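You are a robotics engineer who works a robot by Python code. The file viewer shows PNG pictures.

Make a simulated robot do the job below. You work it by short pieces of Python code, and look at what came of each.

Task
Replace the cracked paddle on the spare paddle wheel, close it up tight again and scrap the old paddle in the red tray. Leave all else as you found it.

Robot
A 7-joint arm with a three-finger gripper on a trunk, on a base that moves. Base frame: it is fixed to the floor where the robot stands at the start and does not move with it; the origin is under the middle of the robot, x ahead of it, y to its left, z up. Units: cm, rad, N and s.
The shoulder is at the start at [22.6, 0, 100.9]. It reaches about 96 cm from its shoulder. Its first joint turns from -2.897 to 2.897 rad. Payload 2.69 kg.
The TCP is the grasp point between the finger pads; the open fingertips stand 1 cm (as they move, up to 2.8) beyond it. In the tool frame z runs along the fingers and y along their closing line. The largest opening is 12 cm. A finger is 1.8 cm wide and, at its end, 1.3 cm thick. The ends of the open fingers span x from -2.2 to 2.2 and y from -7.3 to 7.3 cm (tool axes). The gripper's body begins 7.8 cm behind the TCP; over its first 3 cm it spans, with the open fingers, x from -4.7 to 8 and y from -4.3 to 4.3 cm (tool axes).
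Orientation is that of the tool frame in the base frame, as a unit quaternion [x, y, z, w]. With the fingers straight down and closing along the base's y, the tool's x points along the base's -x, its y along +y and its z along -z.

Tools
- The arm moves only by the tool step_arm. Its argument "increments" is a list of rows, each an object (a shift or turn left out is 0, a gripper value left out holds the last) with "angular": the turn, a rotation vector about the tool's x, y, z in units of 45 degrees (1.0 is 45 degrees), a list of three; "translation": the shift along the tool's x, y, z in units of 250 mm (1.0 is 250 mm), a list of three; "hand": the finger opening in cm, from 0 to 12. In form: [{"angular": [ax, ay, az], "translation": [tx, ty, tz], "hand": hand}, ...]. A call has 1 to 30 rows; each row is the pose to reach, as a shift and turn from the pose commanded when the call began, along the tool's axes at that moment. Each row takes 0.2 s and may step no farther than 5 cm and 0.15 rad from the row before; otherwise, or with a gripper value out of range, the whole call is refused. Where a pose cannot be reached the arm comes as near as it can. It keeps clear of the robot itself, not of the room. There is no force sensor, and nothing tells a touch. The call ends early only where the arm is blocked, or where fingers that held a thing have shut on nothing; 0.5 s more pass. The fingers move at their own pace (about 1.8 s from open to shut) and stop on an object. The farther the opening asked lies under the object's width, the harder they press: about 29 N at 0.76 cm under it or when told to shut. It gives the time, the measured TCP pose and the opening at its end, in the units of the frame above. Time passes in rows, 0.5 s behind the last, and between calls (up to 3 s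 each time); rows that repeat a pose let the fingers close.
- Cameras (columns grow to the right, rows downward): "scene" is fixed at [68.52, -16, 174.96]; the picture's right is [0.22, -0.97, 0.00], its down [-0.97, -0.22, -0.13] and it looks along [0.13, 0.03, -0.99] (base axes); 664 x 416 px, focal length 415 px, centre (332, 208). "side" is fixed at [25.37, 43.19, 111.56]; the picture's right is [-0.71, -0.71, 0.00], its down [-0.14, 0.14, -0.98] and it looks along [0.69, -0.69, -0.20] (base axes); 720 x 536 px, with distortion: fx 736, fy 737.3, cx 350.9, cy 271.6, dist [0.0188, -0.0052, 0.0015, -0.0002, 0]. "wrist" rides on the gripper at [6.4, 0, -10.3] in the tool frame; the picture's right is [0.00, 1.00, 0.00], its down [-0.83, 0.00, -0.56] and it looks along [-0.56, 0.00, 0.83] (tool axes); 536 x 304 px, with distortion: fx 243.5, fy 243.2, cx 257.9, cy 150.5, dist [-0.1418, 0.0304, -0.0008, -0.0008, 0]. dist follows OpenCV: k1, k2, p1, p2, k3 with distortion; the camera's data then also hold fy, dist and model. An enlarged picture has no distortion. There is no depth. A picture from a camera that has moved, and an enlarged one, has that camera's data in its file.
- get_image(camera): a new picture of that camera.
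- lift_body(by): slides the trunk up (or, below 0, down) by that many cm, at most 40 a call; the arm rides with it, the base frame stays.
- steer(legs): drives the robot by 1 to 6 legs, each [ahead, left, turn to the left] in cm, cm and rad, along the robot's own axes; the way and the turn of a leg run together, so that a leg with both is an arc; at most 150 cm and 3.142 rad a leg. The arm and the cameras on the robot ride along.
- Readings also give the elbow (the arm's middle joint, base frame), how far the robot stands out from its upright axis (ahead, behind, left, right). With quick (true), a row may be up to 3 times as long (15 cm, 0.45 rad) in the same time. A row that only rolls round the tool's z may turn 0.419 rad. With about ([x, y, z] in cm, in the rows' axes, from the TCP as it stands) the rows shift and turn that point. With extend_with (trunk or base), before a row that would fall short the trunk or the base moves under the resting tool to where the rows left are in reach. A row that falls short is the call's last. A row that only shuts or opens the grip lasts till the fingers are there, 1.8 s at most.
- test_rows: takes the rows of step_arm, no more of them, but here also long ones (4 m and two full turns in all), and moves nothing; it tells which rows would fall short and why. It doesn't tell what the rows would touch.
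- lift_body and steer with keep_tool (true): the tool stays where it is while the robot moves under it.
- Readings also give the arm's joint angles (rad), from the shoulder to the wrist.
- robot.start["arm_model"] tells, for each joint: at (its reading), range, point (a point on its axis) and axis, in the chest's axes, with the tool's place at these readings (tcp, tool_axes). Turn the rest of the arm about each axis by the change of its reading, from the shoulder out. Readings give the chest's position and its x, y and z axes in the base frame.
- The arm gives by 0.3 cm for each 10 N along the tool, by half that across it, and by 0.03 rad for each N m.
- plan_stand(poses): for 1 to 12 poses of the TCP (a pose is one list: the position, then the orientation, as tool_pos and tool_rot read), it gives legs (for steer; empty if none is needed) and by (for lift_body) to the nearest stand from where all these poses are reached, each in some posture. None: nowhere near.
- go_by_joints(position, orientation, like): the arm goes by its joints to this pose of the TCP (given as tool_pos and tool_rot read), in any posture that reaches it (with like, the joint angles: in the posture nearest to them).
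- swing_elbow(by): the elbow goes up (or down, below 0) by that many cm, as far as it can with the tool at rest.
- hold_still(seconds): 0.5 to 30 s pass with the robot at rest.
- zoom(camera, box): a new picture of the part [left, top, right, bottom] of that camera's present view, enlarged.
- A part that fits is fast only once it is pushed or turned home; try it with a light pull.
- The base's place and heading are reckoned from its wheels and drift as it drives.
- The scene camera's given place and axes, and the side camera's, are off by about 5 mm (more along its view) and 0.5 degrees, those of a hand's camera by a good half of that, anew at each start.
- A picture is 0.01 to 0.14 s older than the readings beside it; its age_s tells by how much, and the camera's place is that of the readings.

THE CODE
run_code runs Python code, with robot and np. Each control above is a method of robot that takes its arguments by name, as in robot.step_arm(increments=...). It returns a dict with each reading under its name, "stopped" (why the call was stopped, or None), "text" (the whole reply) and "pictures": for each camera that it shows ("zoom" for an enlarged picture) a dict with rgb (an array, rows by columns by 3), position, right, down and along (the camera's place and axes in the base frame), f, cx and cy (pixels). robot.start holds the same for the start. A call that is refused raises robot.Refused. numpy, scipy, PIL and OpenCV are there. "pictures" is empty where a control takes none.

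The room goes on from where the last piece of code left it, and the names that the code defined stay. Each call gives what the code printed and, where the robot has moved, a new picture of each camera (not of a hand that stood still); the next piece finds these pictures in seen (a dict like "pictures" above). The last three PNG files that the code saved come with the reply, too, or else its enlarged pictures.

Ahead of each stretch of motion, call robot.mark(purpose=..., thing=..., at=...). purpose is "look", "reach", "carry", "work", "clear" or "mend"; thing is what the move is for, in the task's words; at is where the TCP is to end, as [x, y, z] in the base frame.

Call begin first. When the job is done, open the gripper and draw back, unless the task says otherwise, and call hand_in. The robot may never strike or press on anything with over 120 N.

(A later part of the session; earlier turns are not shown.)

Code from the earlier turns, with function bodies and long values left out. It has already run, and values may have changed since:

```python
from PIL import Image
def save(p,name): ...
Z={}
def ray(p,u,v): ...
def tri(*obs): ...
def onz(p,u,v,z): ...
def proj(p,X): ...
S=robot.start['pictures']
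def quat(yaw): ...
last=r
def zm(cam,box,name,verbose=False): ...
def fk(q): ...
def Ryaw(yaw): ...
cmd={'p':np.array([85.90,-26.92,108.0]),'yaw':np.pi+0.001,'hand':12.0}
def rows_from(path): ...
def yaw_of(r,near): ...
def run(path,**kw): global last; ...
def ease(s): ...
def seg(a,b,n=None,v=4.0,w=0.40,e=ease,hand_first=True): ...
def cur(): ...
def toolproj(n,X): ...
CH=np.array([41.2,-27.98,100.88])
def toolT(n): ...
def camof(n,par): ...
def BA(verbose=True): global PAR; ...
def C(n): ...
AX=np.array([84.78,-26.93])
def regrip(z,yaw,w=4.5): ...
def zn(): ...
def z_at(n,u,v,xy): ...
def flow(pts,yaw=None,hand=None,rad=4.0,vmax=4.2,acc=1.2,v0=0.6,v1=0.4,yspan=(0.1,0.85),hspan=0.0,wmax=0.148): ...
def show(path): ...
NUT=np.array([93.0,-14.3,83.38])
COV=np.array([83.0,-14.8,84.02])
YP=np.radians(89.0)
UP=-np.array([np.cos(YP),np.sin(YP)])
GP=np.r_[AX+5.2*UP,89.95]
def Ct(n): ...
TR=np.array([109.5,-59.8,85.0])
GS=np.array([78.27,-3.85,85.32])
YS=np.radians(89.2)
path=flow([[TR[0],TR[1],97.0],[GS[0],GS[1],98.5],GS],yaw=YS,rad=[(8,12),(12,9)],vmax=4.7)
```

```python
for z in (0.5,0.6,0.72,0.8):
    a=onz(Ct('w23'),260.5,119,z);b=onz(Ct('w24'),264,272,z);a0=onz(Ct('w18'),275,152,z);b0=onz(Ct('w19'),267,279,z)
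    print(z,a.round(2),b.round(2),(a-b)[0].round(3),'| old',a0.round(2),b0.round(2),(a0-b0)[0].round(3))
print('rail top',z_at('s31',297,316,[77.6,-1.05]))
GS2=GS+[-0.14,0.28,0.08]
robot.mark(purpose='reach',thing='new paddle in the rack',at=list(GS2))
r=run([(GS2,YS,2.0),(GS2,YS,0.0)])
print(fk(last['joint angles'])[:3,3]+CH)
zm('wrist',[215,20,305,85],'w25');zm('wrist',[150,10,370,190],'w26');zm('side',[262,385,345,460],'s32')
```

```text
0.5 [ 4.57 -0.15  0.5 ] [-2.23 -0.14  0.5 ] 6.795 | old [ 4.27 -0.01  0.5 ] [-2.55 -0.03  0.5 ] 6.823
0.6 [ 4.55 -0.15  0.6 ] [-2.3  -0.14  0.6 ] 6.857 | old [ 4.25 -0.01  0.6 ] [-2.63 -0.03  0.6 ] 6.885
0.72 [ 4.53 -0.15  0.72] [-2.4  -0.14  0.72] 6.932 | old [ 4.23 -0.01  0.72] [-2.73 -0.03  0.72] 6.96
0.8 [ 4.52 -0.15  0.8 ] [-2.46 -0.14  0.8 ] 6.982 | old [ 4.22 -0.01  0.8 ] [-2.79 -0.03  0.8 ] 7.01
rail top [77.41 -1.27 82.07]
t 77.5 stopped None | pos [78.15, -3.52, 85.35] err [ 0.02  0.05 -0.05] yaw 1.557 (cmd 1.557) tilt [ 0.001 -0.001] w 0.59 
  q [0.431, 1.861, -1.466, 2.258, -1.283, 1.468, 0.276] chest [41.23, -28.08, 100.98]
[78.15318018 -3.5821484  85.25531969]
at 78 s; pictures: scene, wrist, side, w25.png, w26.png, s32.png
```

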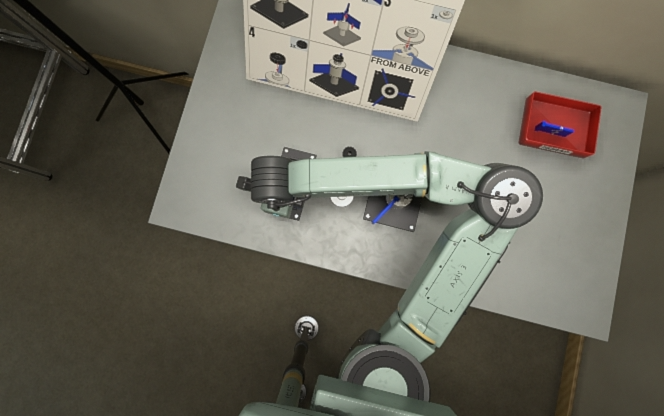

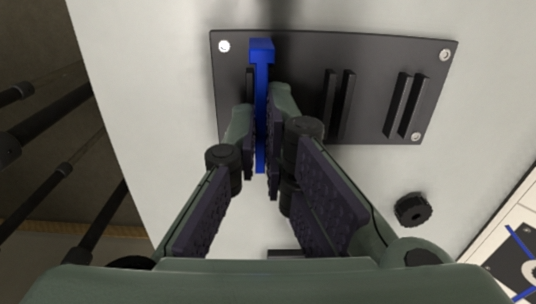

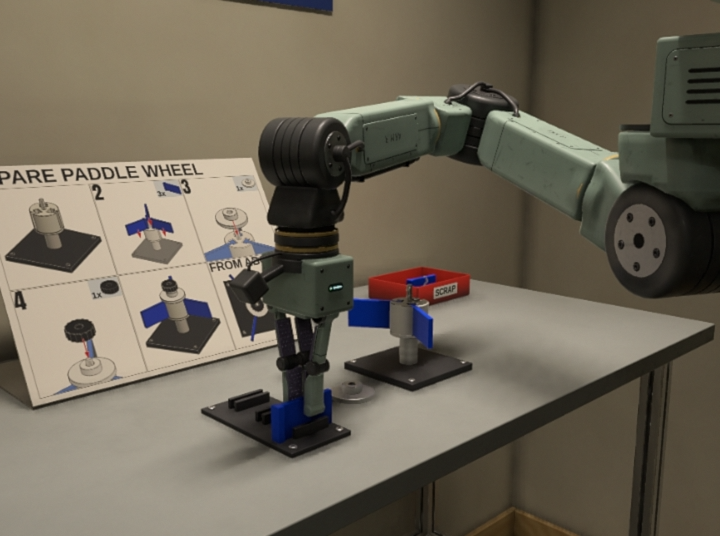

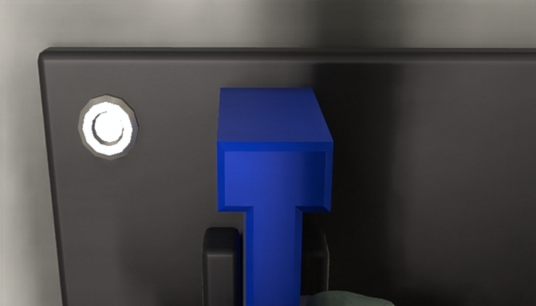

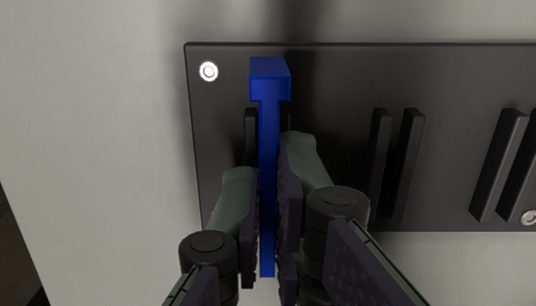

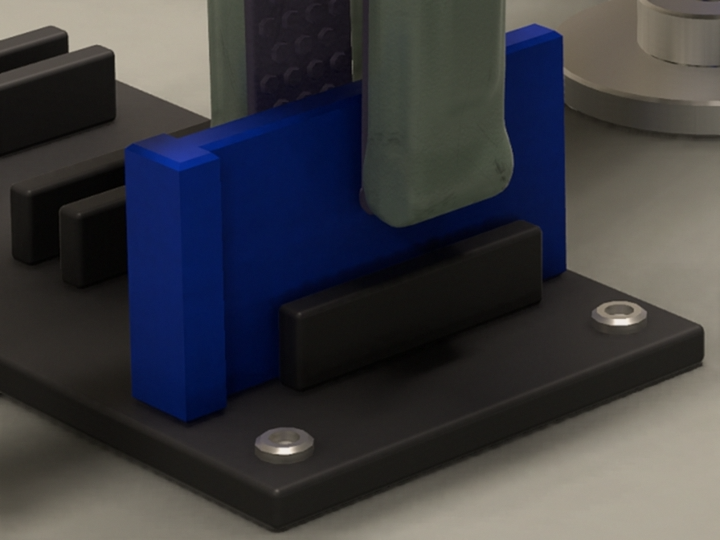

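```python
H=np.array([GP[0]+0.0,GP[1]-0.03,94.2])
robot.mark(purpose='carry',thing='new paddle to the empty slot',at=[H[0],H[1],90.0])
path=flow([[GS2[0],GS2[1],99.5],[H[0],H[1],99.5],H],yaw=YP,rad=[(9,6),(6,2.4)],v0=0.3,v1=0.3,acc=1.0)
r=run(path)
print(fk(last['joint angles'])[:3,3]+CH)
zm('wrist',[235,22,285,52],'w27');zm('wrist',[215,20,305,85],'w28');zm('side',[385,265,450,312],'s33')
```

```text
t 81.5 stopped None | pos [84.73, -32.1, 94.28] err [0.04 0.06 0.08] yaw 1.557 (cmd 1.553) tilt [ 0.001 -0.001] w 0.59 
  q [1.314, 1.822, -1.168, 2.243, -1.122, 1.714, -0.539] chest [41.27, -28.05, 100.79]
[ 84.57282214 -32.2088004   94.27152398]
at 81 s; pictures: scene, wrist, side, w27.png, w28.png, s33.png
```

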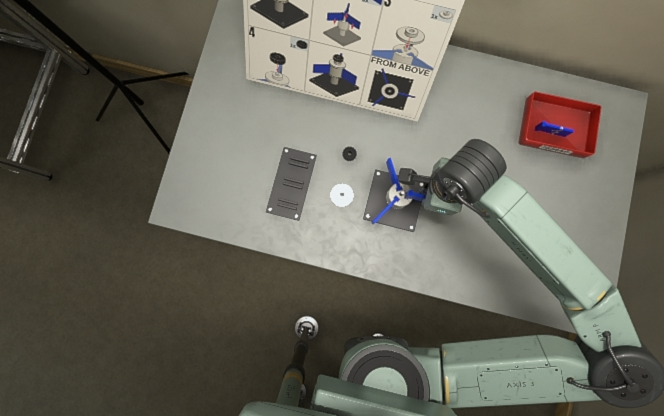

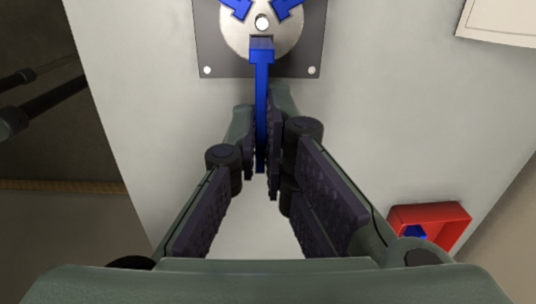

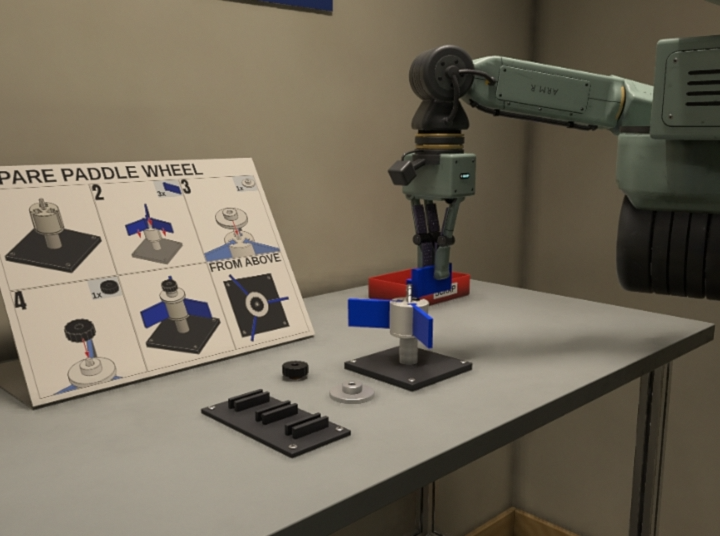

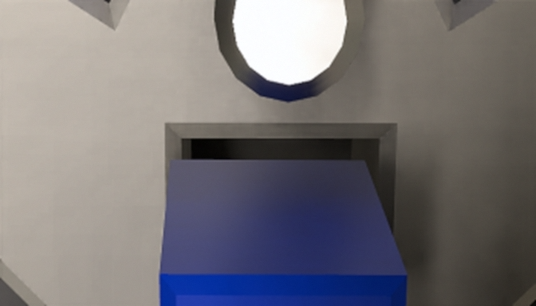

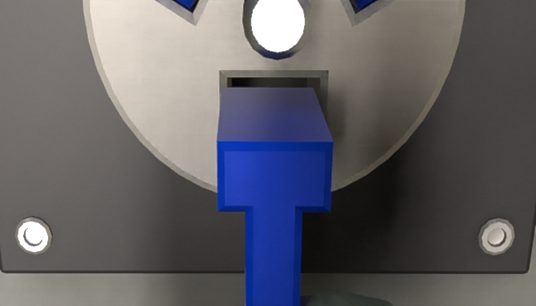

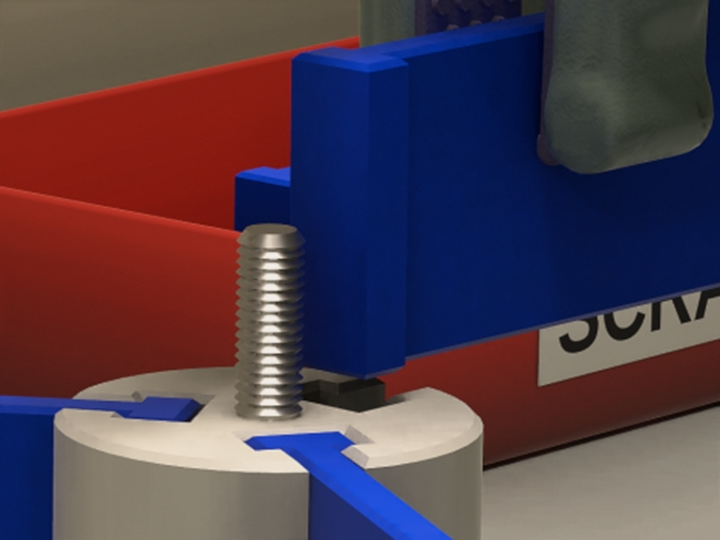

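```python
c=Ct('w27')
a=[onz(c,171,160,4.35),onz(c,365,160,4.35)];b=[onz(c,181,138,5.05),onz(c,379,138,5.05)];t=[onz(c,161,274,0.88),onz(c,406,275,0.88)]
print(np.round(a,3),np.round(b,3),np.round(t,3),sep='\n')
print('offset tool',(np.mean(b,0)-np.mean(a,0)).round(3))
b1=onz(Ct('w28'),33.5,235.5,12.8);b2=onz(Ct('w28'),497,236,12.8);print(b1,b2,np.arctan2((b2-b1)[0],(b2-b1)[1]))
print(onz(Ct('w26'),267.5,277,0.8))
```

```text
[[ 4.302 -0.625  4.35 ]
 [ 4.305  0.539  4.35 ]]
[[ 4.329 -0.58   5.05 ]
 [ 4.332  0.658  5.05 ]]
[[ 4.303 -0.585  0.88 ]
 [ 4.301  0.571  0.88 ]]
offset tool [0.027 0.082 0.7  ]
[ 0.18554317 -4.96643857 12.8       ] [ 0.20075848  5.04014672 12.8       ] 0.0015205285615286597
[-2.69828446 -0.00973532  0.8       ]
at 81 s; pictures: none, as the robot has not moved
```

```python
H2=H+[0.07,0,0]
robot.mark(purpose='work',thing='slide the new paddle into its slot',at=[H2[0],H2[1],90.0])
r=run([(H2+[0,0,-d],YP,0.0) for d in (0.15,0.4,0.7,1.0,1.3)])
print(fk(last['joint angles'])[:3,3]+CH)
zm('wrist',[215,20,305,85],'w29');zm('side',[385,265,450,312],'s34')
```

```text
t 82.7 stopped None | pos [84.84, -32.1, 92.93] err [0.08 0.06 0.03] yaw 1.557 (cmd 1.553) tilt [0.001 0.001] w 0.59 
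  q [1.314, 1.806, -1.197, 2.258, -1.15, 1.695, -0.536] chest [41.28, -28.05, 100.79]
[ 84.6931653  -32.16670678  92.97294899]
at 83 s; pictures: scene, wrist, side, w29.png, s34.png
```

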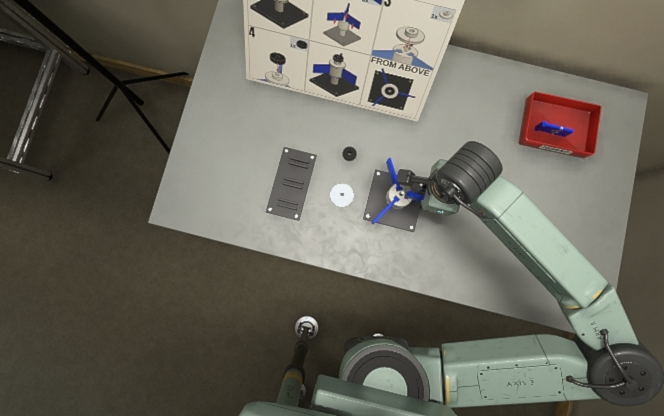

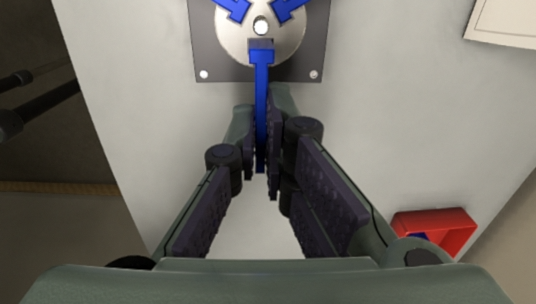

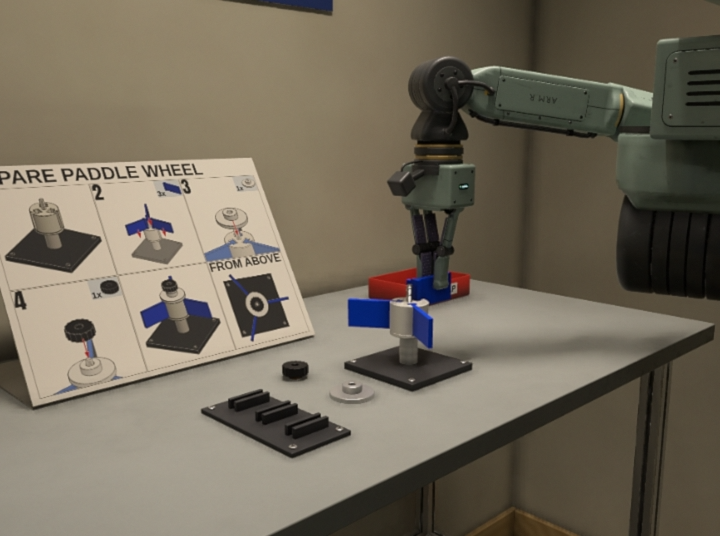

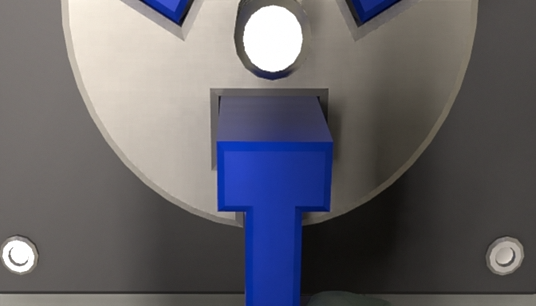

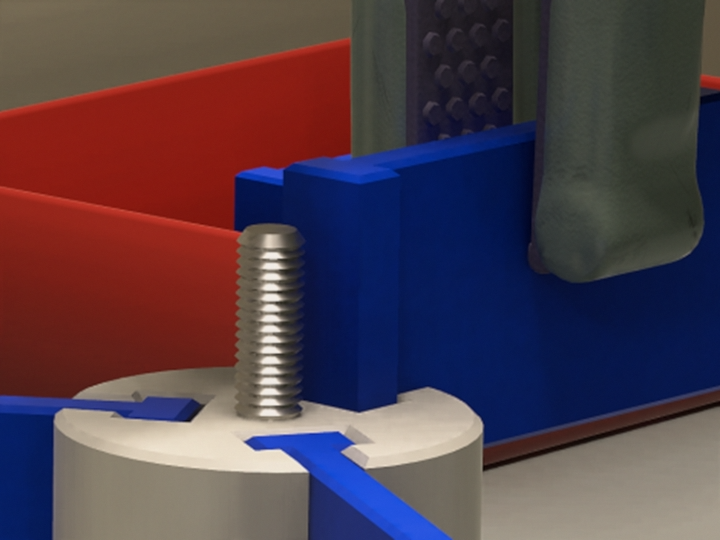

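```python
print(z_at('s34',340,168,AX+1.3*UP),z_at('s27',347,285,AX+1.3*UP))
E=np.array([H2[0]-0.03,H2[1],89.8])
r=run(seg(cur(),(E,YP,0.0),n=7))
print(fk(last['joint angles'])[:3,3]+CH)
zm('wrist',[215,20,305,85],'w30');zm('side',[380,272,455,325],'s35')
```

```text
[ 84.82 -28.18  92.07] [ 84.73 -28.25  89.33]
t 84.2 stopped None | pos [84.67, -31.99, 90.04] err [-0.06  0.17  0.24] yaw 1.554 (cmd 1.553) tilt [0.003 0.006] w 0.59 
  q [1.316, 1.772, -1.262, 2.293, -1.215, 1.656, -0.529] chest [41.23, -28.06, 100.82]
[ 84.75152074 -32.11034287  90.09785902]
at 84 s; pictures: scene, wrist, side, w30.png, s35.png
```

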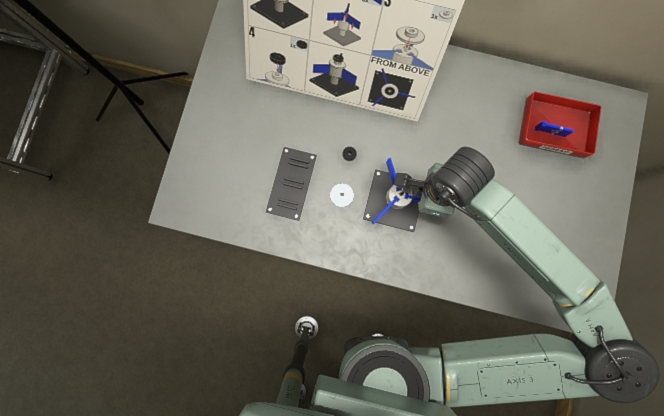

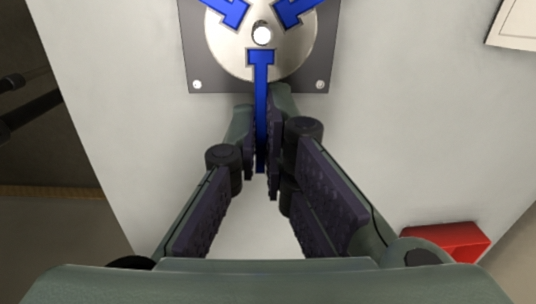

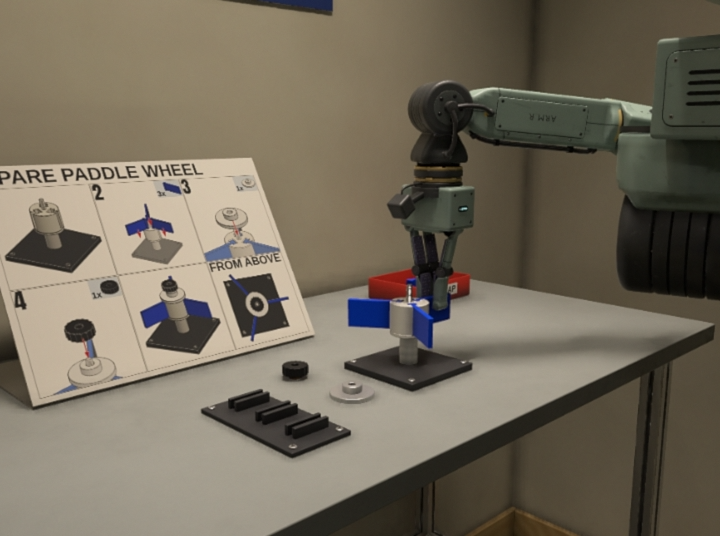

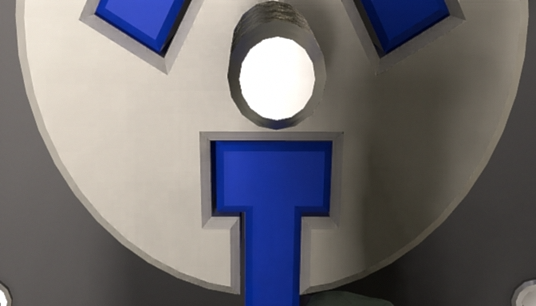

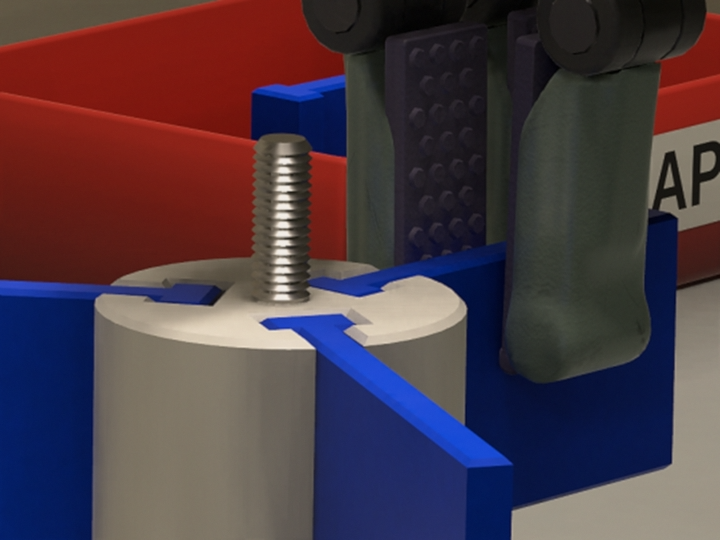

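```python
zm('scene',[322,180,362,210],'c10');zm('scene',[330,139,370,169],'c11')
u,v=proj(S['side'],COV-[0,0,2.5]);zm('side',[u-36,v-27,u+36,v+27],'s36')
```

```text
at 84 s; pictures: c10.png, c11.png, s36.png
```

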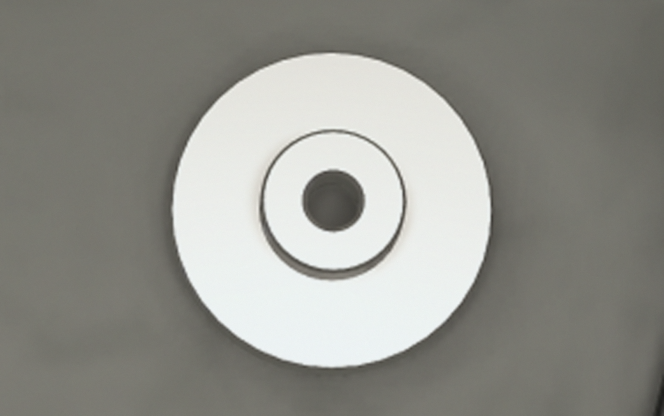

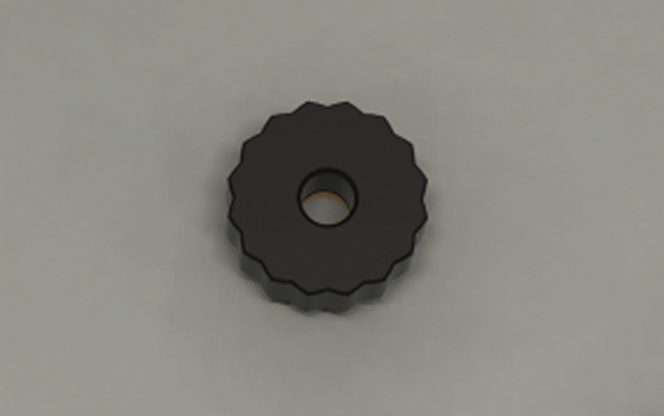

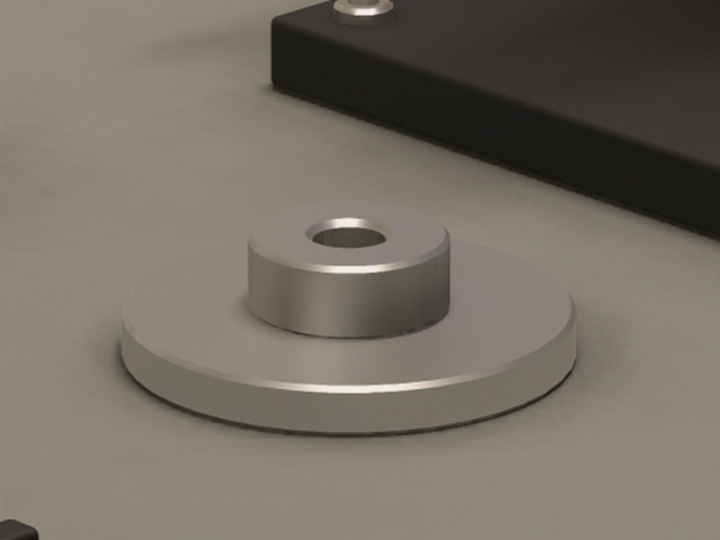

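```python
cv=tri((C('c10'),333.5,200.5),(C('s36'),349,233));nt=tri((C('c11'),328,198),(C('s24'),372,237));print(cv,nt)
robot.mark(purpose='clear',thing='new paddle',at=list(cmd['p']))
run([(cmd['p'].copy(),cmd['yaw'],3.0)])
zm('side',[380,272,455,325],'s37')
G2=np.array([cv[0][0],cv[0][1],84.0])
assert np.linalg.norm(G2-COV)<0.4
robot.mark(purpose='reach',thing='cover on the table',at=list(G2))
path=flow([[E[0],E[1],97.8],[G2[0],G2[1],97.5],G2],yaw=2.2,hand=4.0,hspan=0.4,rad=[(3.5,3.5),(5,7)],yspan=(0.25,0.85))+[(G2,2.2,0.0)]
r=run(path)
zm('wrist',[190,70,330,170],'w31');zm('side',[u-36,v-27,u+36,v+27],'s38')
```

```text
(array([ 83.22, -15.05,  81.76]), [0.0, 0.0]) (array([ 92.84, -14.55,  81.95]), [0.01, 0.01])
t 85.0 stopped None | pos [84.79, -32.22, 89.73] err [ 0.06 -0.06 -0.07] yaw 1.554 (cmd 1.553) tilt [-0.001 -0.001] w 2.98 
  q [1.311, 1.775, -1.271, 2.293, -1.218, 1.658, -0.525] chest [41.28, -28.05, 100.79]
t 89.3 stopped None | pos [83.21, -15.0, 83.9] err [-0.01  0.05 -0.1 ] yaw 2.204 (cmd 2.200) tilt [ 0.004 -0.002] w 2.22 
  q [0.803, 1.796, -1.461, 2.325, -1.335, 1.497, -0.674] chest [41.36, -27.99, 100.89]
at 89 s; pictures: scene, wrist, side, s37.png, w31.png, s38.png
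```

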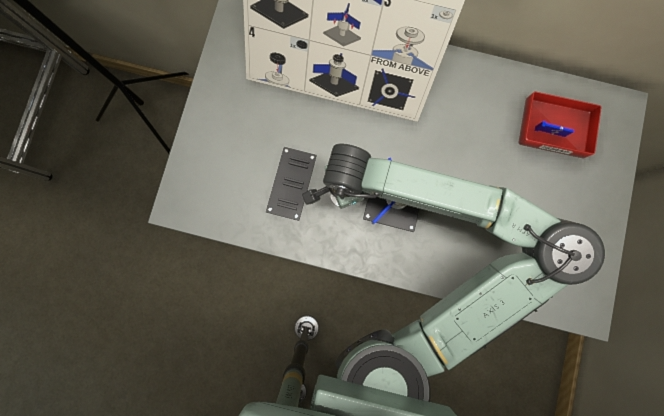

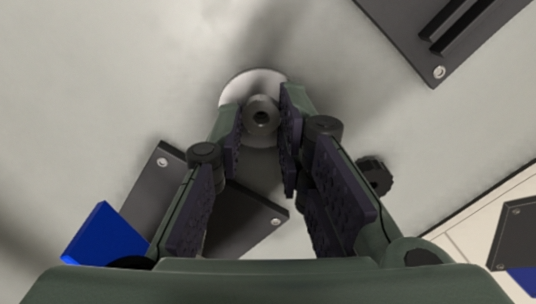

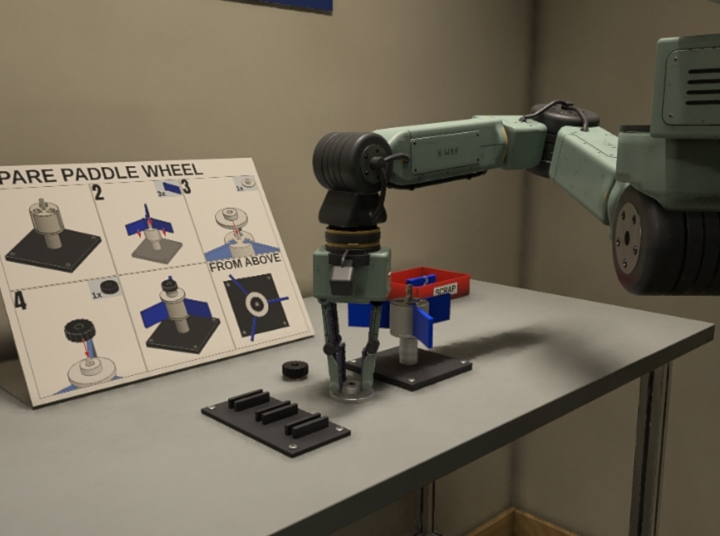

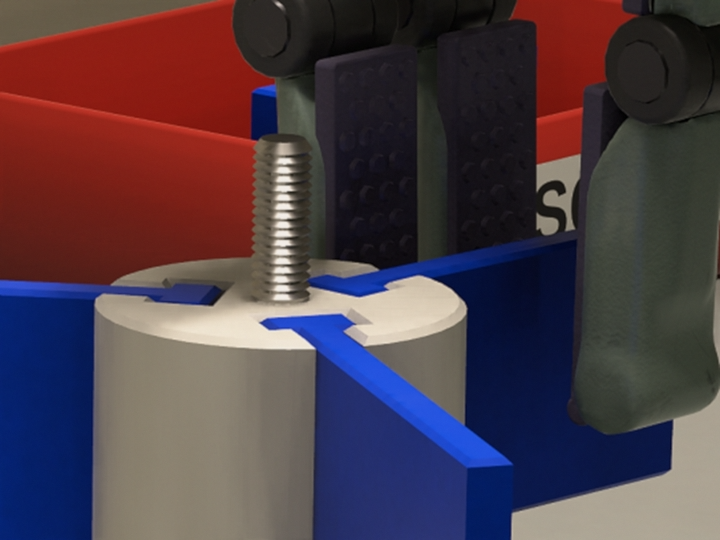

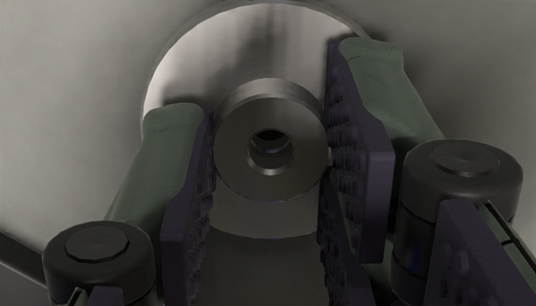

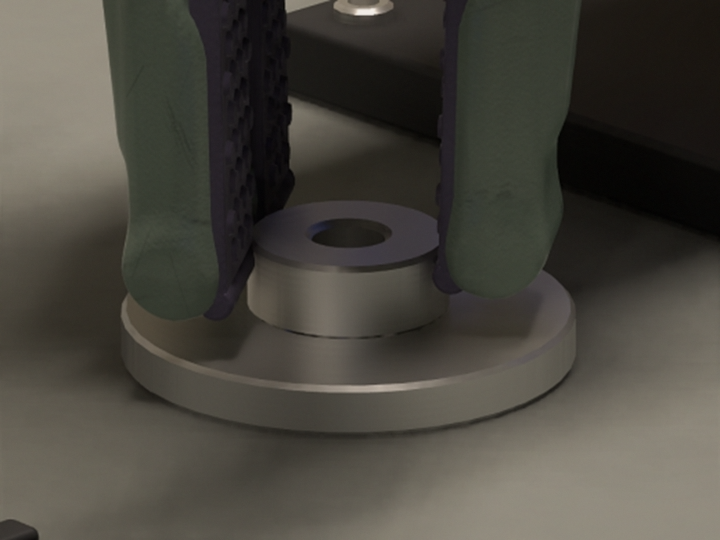

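```python
xt=np.array([np.cos(2.28),np.sin(2.28)])
HC=np.r_[AX-0.08*xt,95.7]
robot.mark(purpose='carry',thing='cover onto the stud',at=[HC[0],HC[1],93.0])
path=flow([[G2[0],G2[1],98.0],[HC[0],HC[1],98.0],HC],yaw=2.28,rad=[(7,4),(4,1.8)],v0=0.4,v1=0.3,acc=1.0)
r=run(path)
print(fk(last['joint angles'])[:3,3]+CH)
zm('wrist',[190,70,330,170],'w32');zm('wrist',[150,40,370,170],'w33');zm('side',[380,256,440,313],'s39');zm('scene',[380,175,425,211],'c12')
```

```text
t 92.2 stopped None | pos [84.72, -26.95, 95.69] err [-0.11  0.04 -0.01] yaw 2.281 (cmd 2.280) tilt [-0.001 -0.002] w 2.22 
  q [1.152, 1.827, -1.131, 2.224, -1.094, 1.745, -1.107] chest [41.28, -27.98, 100.84]
[ 84.66606154 -26.95308013  95.73936311]
at 92 s; pictures: scene, wrist, side, w33.png, s39.png, c12.png
```

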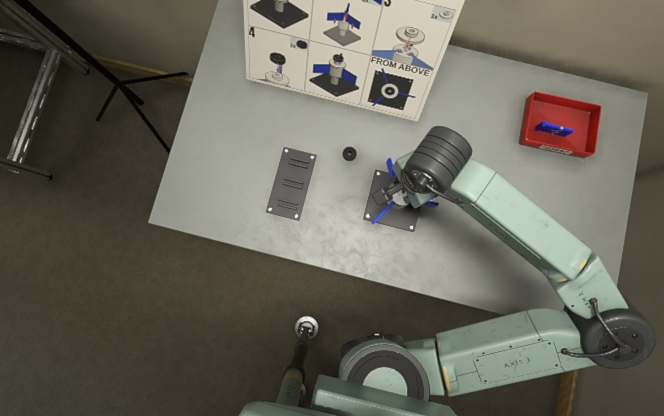

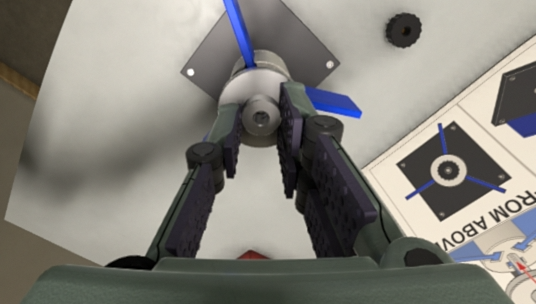

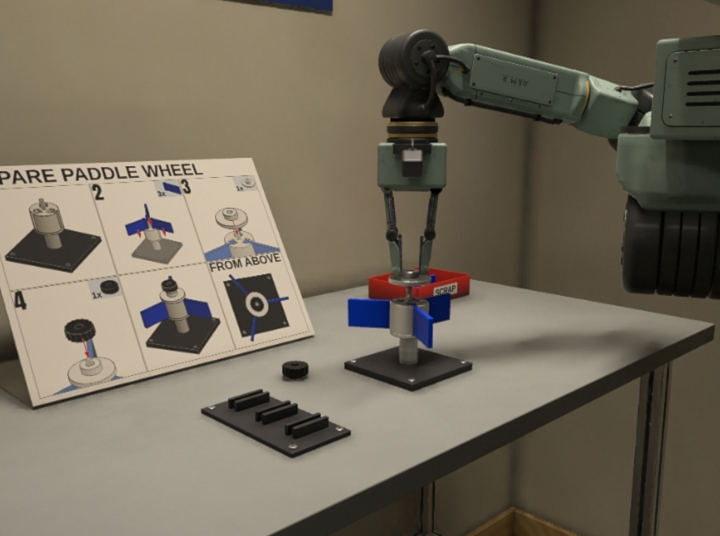

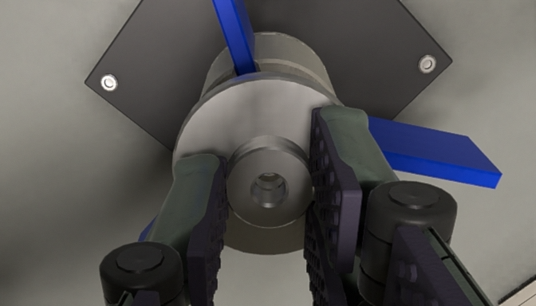

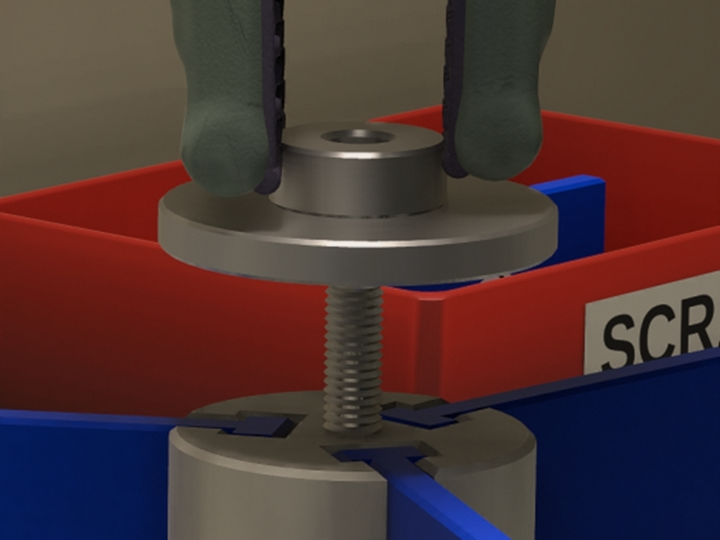

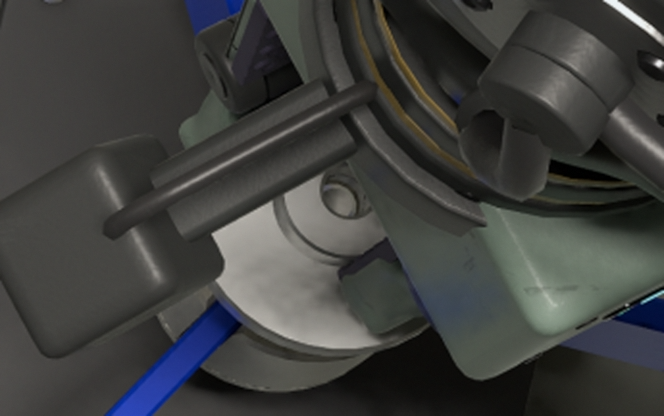

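```python
im=Image.open('c12.png').crop((290,140,410,250)).resize((720,660),Image.BICUBIC);im.save('crop.png')
print(tri((C('c12'),348,192),(C('s39'),358,136)),tri((C('c9'),335,203.5),(C('s22'),353,203)),tri((C('c7'),328,211),(C('s22'),352,266)))
```

```text
(array([ 84.68, -26.83,  93.44]), [0.01, 0.01]) (array([ 84.81, -26.93,  91.53]), [0.01, 0.01]) (array([ 84.79, -26.93,  90.84]), [0.0, 0.0])
at 92 s; pictures: crop.png
```

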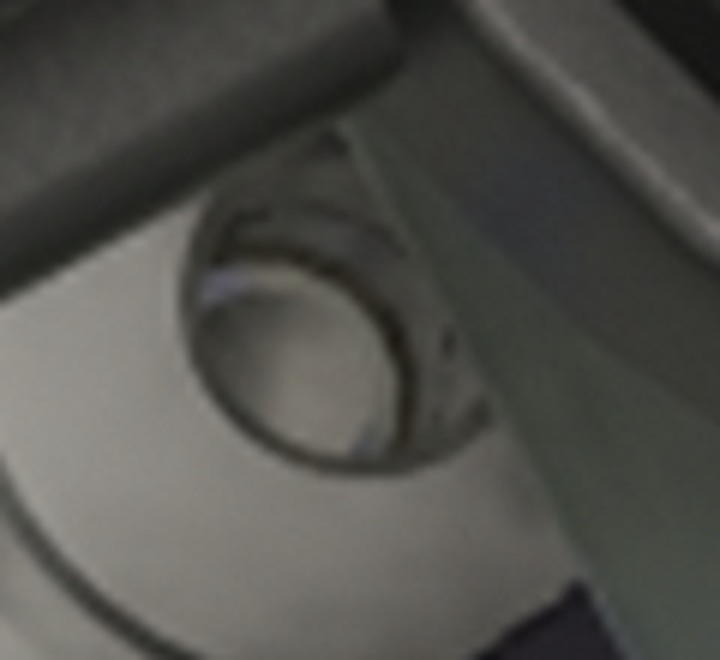

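```python
HC2=HC+[0.11,-0.06,0]
robot.mark(purpose='work',thing='lower the cover over the stud',at=[HC2[0],HC2[1],93.0])
r=run([(HC2+[0,0,-d],2.28,0.0) for d in (0.1,0.3,0.55,0.8,1.05)])
print(fk(last['joint angles'])[:3,3]+CH)
zm('wrist',[190,70,330,170],'w34');zm('side',[380,256,440,313],'s40');zm('scene',[380,175,425,211],'c13')
```

```text
t 93.5 stopped None | pos [84.83, -26.98, 94.66] err [-0.11  0.07  0.01] yaw 2.279 (cmd 2.280) tilt [-0.002  0.001] w 2.22 
  q [1.154, 1.813, -1.155, 2.236, -1.117, 1.731, -1.108] chest [41.27, -27.98, 100.84]
[ 84.80318645 -27.0180797   94.65524778]
at 94 s; pictures: scene, wrist, side, w34.png, s40.png, c13.png
```

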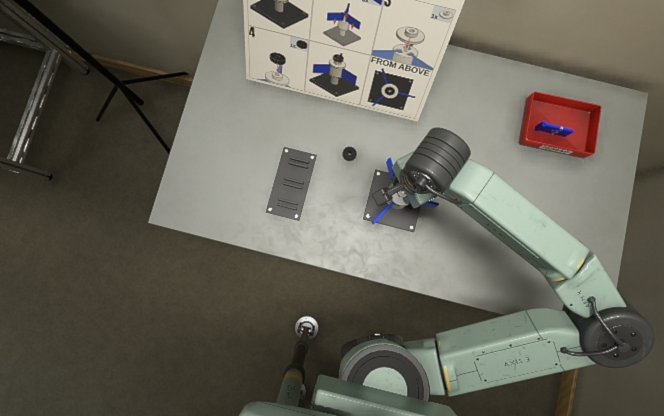

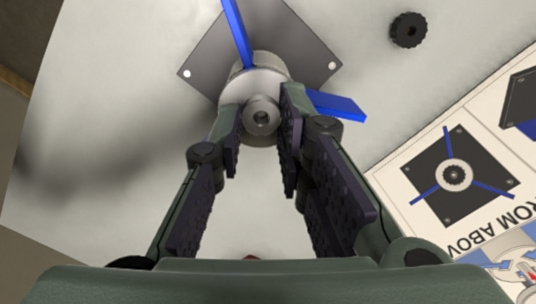

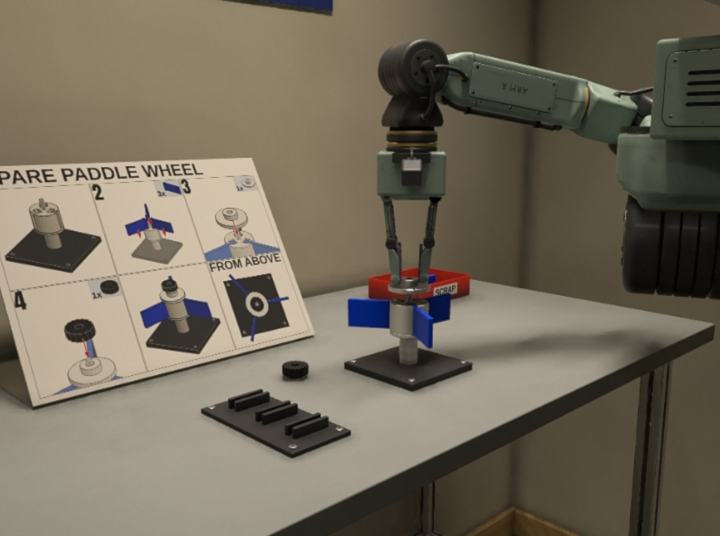

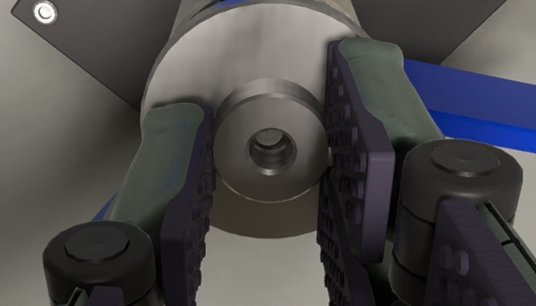

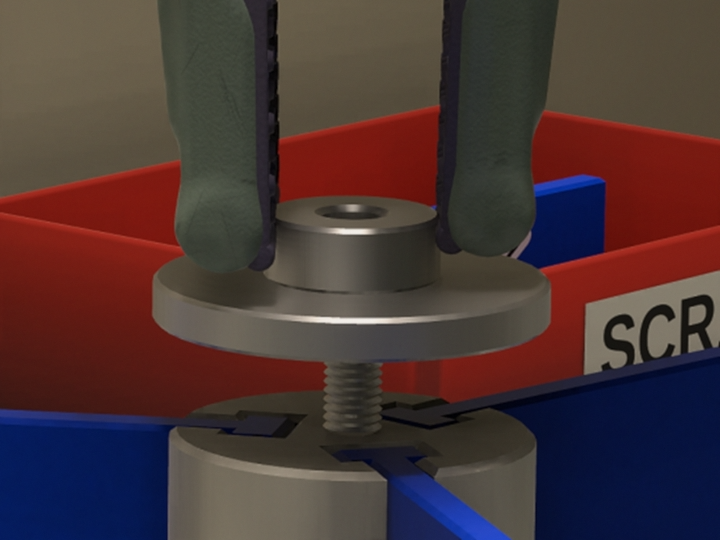

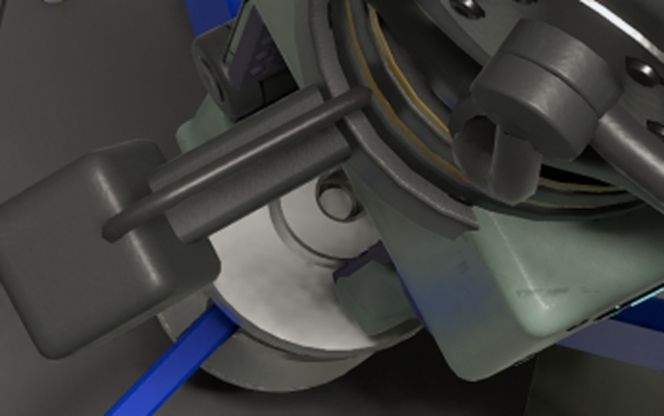

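```python
EC=np.array([HC2[0]-0.03,HC2[1],93.0])
r=run(seg(cur(),(EC,2.28,0.0),n=4))
zm('side',[380,268,440,313],'s41')
```

```text
t 94.6 stopped None | pos [84.85, -26.9, 93.13] err [-0.06  0.15  0.13] yaw 2.279 (cmd 2.280) tilt [0. 0.] w 2.22 
  q [1.157, 1.794, -1.187, 2.258, -1.15, 1.712, -1.101] chest [41.25, -27.98, 100.86]
at 95 s; pictures: scene, wrist, side, s41.png
```

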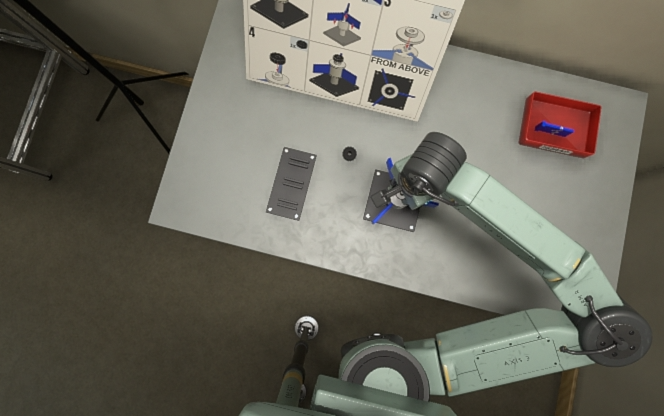

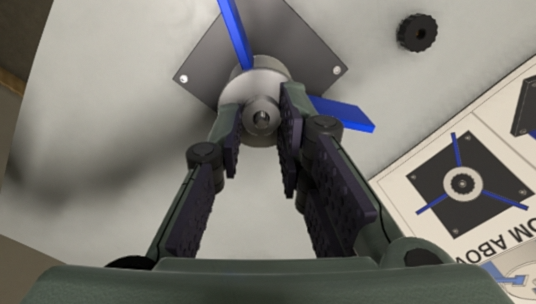

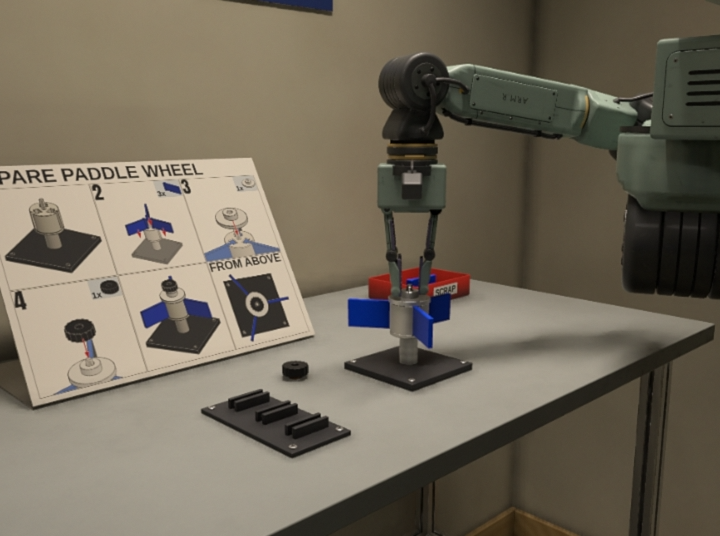

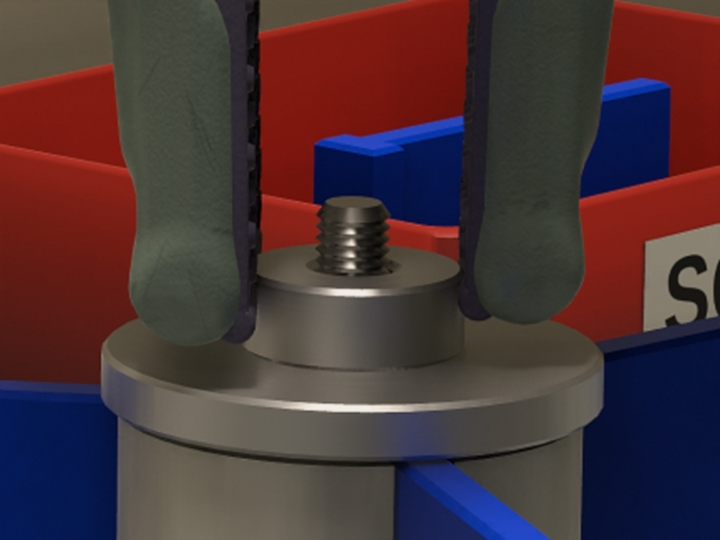

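```python
robot.mark(purpose='clear',thing='cover',at=list(cmd['p']))
run([(cmd['p'].copy(),cmd['yaw'],3.8)])
G3=np.array([92.87,-14.42,83.42])
robot.mark(purpose='reach',thing='thumb nut on the table',at=list(G3))
path=flow([[EC[0],EC[1],97.5],[G3[0],G3[1],96.5],G3],yaw=3.0,hand=4.8,hspan=0.2,rad=[(2.2,4),(5,8)])
r=run(path)
print(fk(last['joint angles'])[:3,3]+CH)
zm('wrist',[190,85,330,185],'w35')
u,v=proj(S['side'],NUT-[0,0,2]);zm('side',[u-30,v-25,u+30,v+20],'s42')
def bright(n,g=0.5):
    a=(255*(Z[n]['rgb']/255.)**g).astype(np.uint8);return a
Image.fromarray(np.vstack([bright('w7'),bright('w35')])).save('cmp.png')
```

```text
t 95.4 stopped None | pos [84.9, -27.04, 92.85] err [-0.01  0.01 -0.15] yaw 2.279 (cmd 2.280) tilt [-0.001 -0.002] w 3.83 
  q [1.157, 1.792, -1.19, 2.262, -1.154, 1.71, -1.1] chest [41.28, -27.98, 100.84]
t 98.7 stopped None | pos [93.01, -14.45, 83.26] err [ 0.14 -0.03 -0.16] yaw 3.004 (cmd 3.000) tilt [-0.    -0.002] w 4.85 
  q [0.7, 1.669, -1.473, 2.016, -1.44, 1.62, -1.677] chest [41.28, -27.98, 100.84]
[ 92.9985897  -14.43825943  83.3113463 ]
at 99 s; pictures: scene, wrist, side, w35.png, s42.png, cmp.png
```

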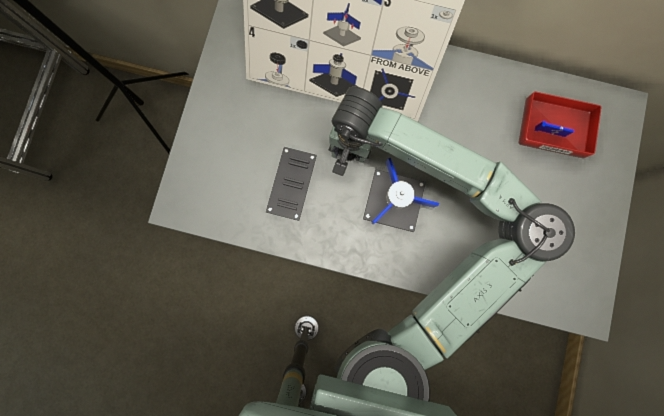

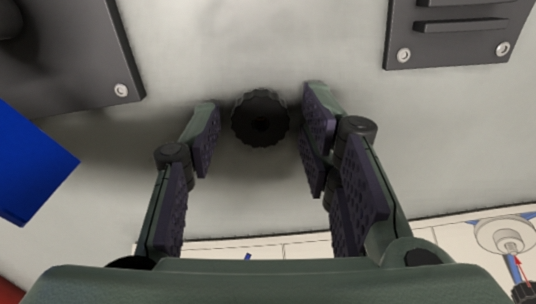

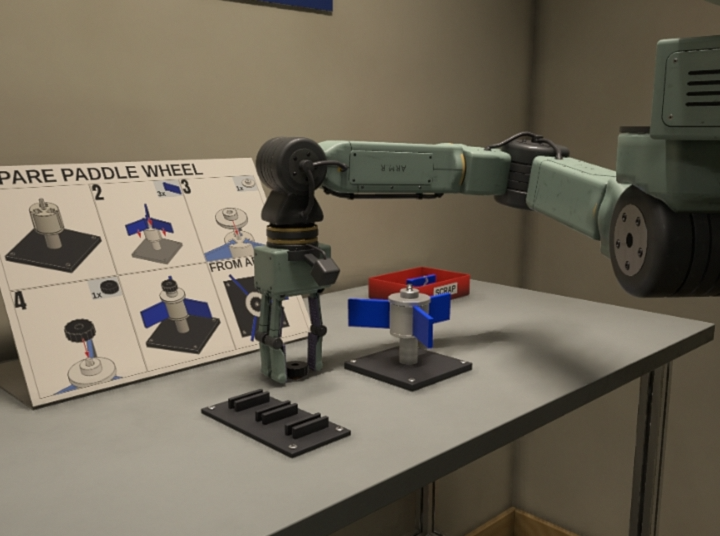

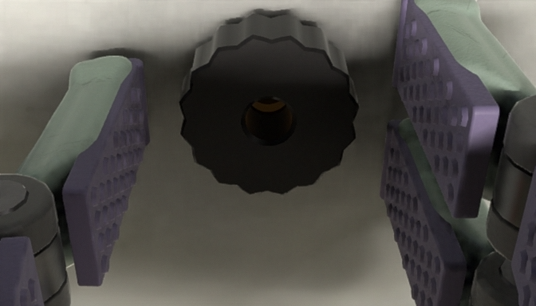

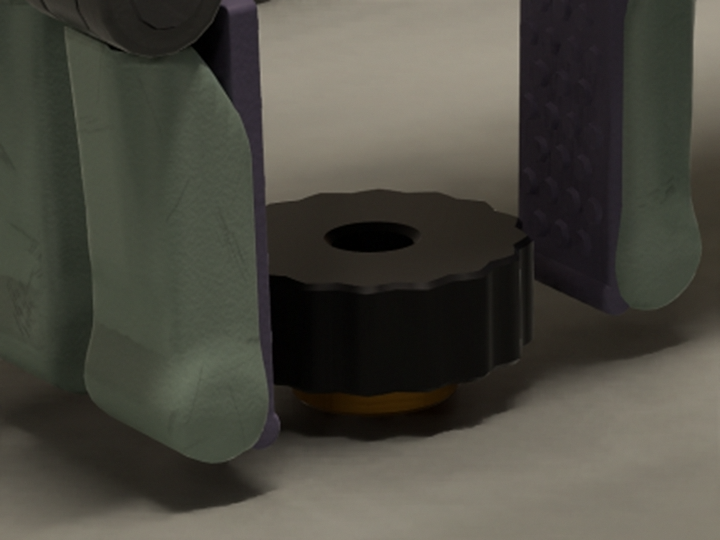

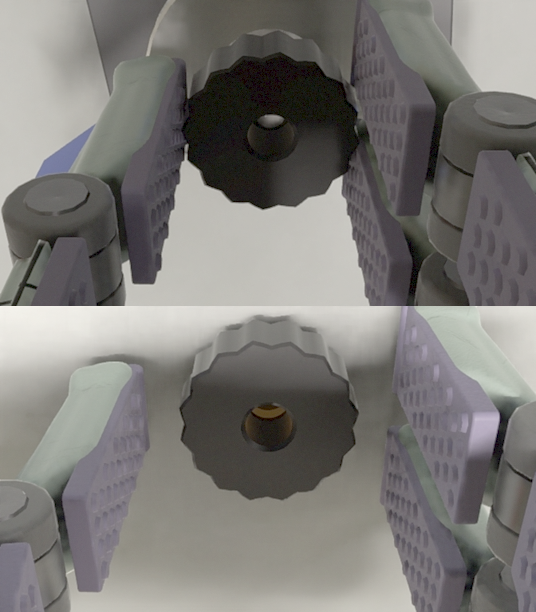

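```python
a=onz(Ct('w7'),272,138,1.40);b=onz(Ct('w35'),269,121,1.37);print(a,b,onz(Ct('w13'),270,131,1.42),onz(Ct('w12'),268,128,1.42))
dx=min(max(b[0],0.1),0.3)
G3b=G3+Ryaw(3.0).apply([dx,b[1]*0.5,0])
robot.mark(purpose='reach',thing='thumb nut on the table',at=list(G3b))
r=run([(G3b,3.0,4.2),(G3b,3.0,0.0)])
zm('wrist',[190,85,330,185],'w36');zm('side',[u-30,v-25,u+30,v+20],'s43')
Image.fromarray(np.vstack([bright('w13'),bright('w36')])).save('cmp.png')
```

```text
[-0.09762263  0.0384983   1.4       ] [ 0.26873035 -0.0205973   1.37      ] [3.73251122e-02 5.22327573e-04 1.42000000e+00] [ 0.09928382 -0.03672242  1.42      ]
t 99.5 stopped None | pos [92.85, -14.26, 83.42] err [0.25 0.13 0.  ] yaw 3.006 (cmd 3.000) tilt [-0.    -0.002] w 3.27 
  q [0.7, 1.67, -1.47, 2.025, -1.438, 1.62, -1.672] chest [41.26, -27.98, 100.84]
at 100 s; pictures: scene, wrist, side, w36.png, s43.png, cmp.png
```

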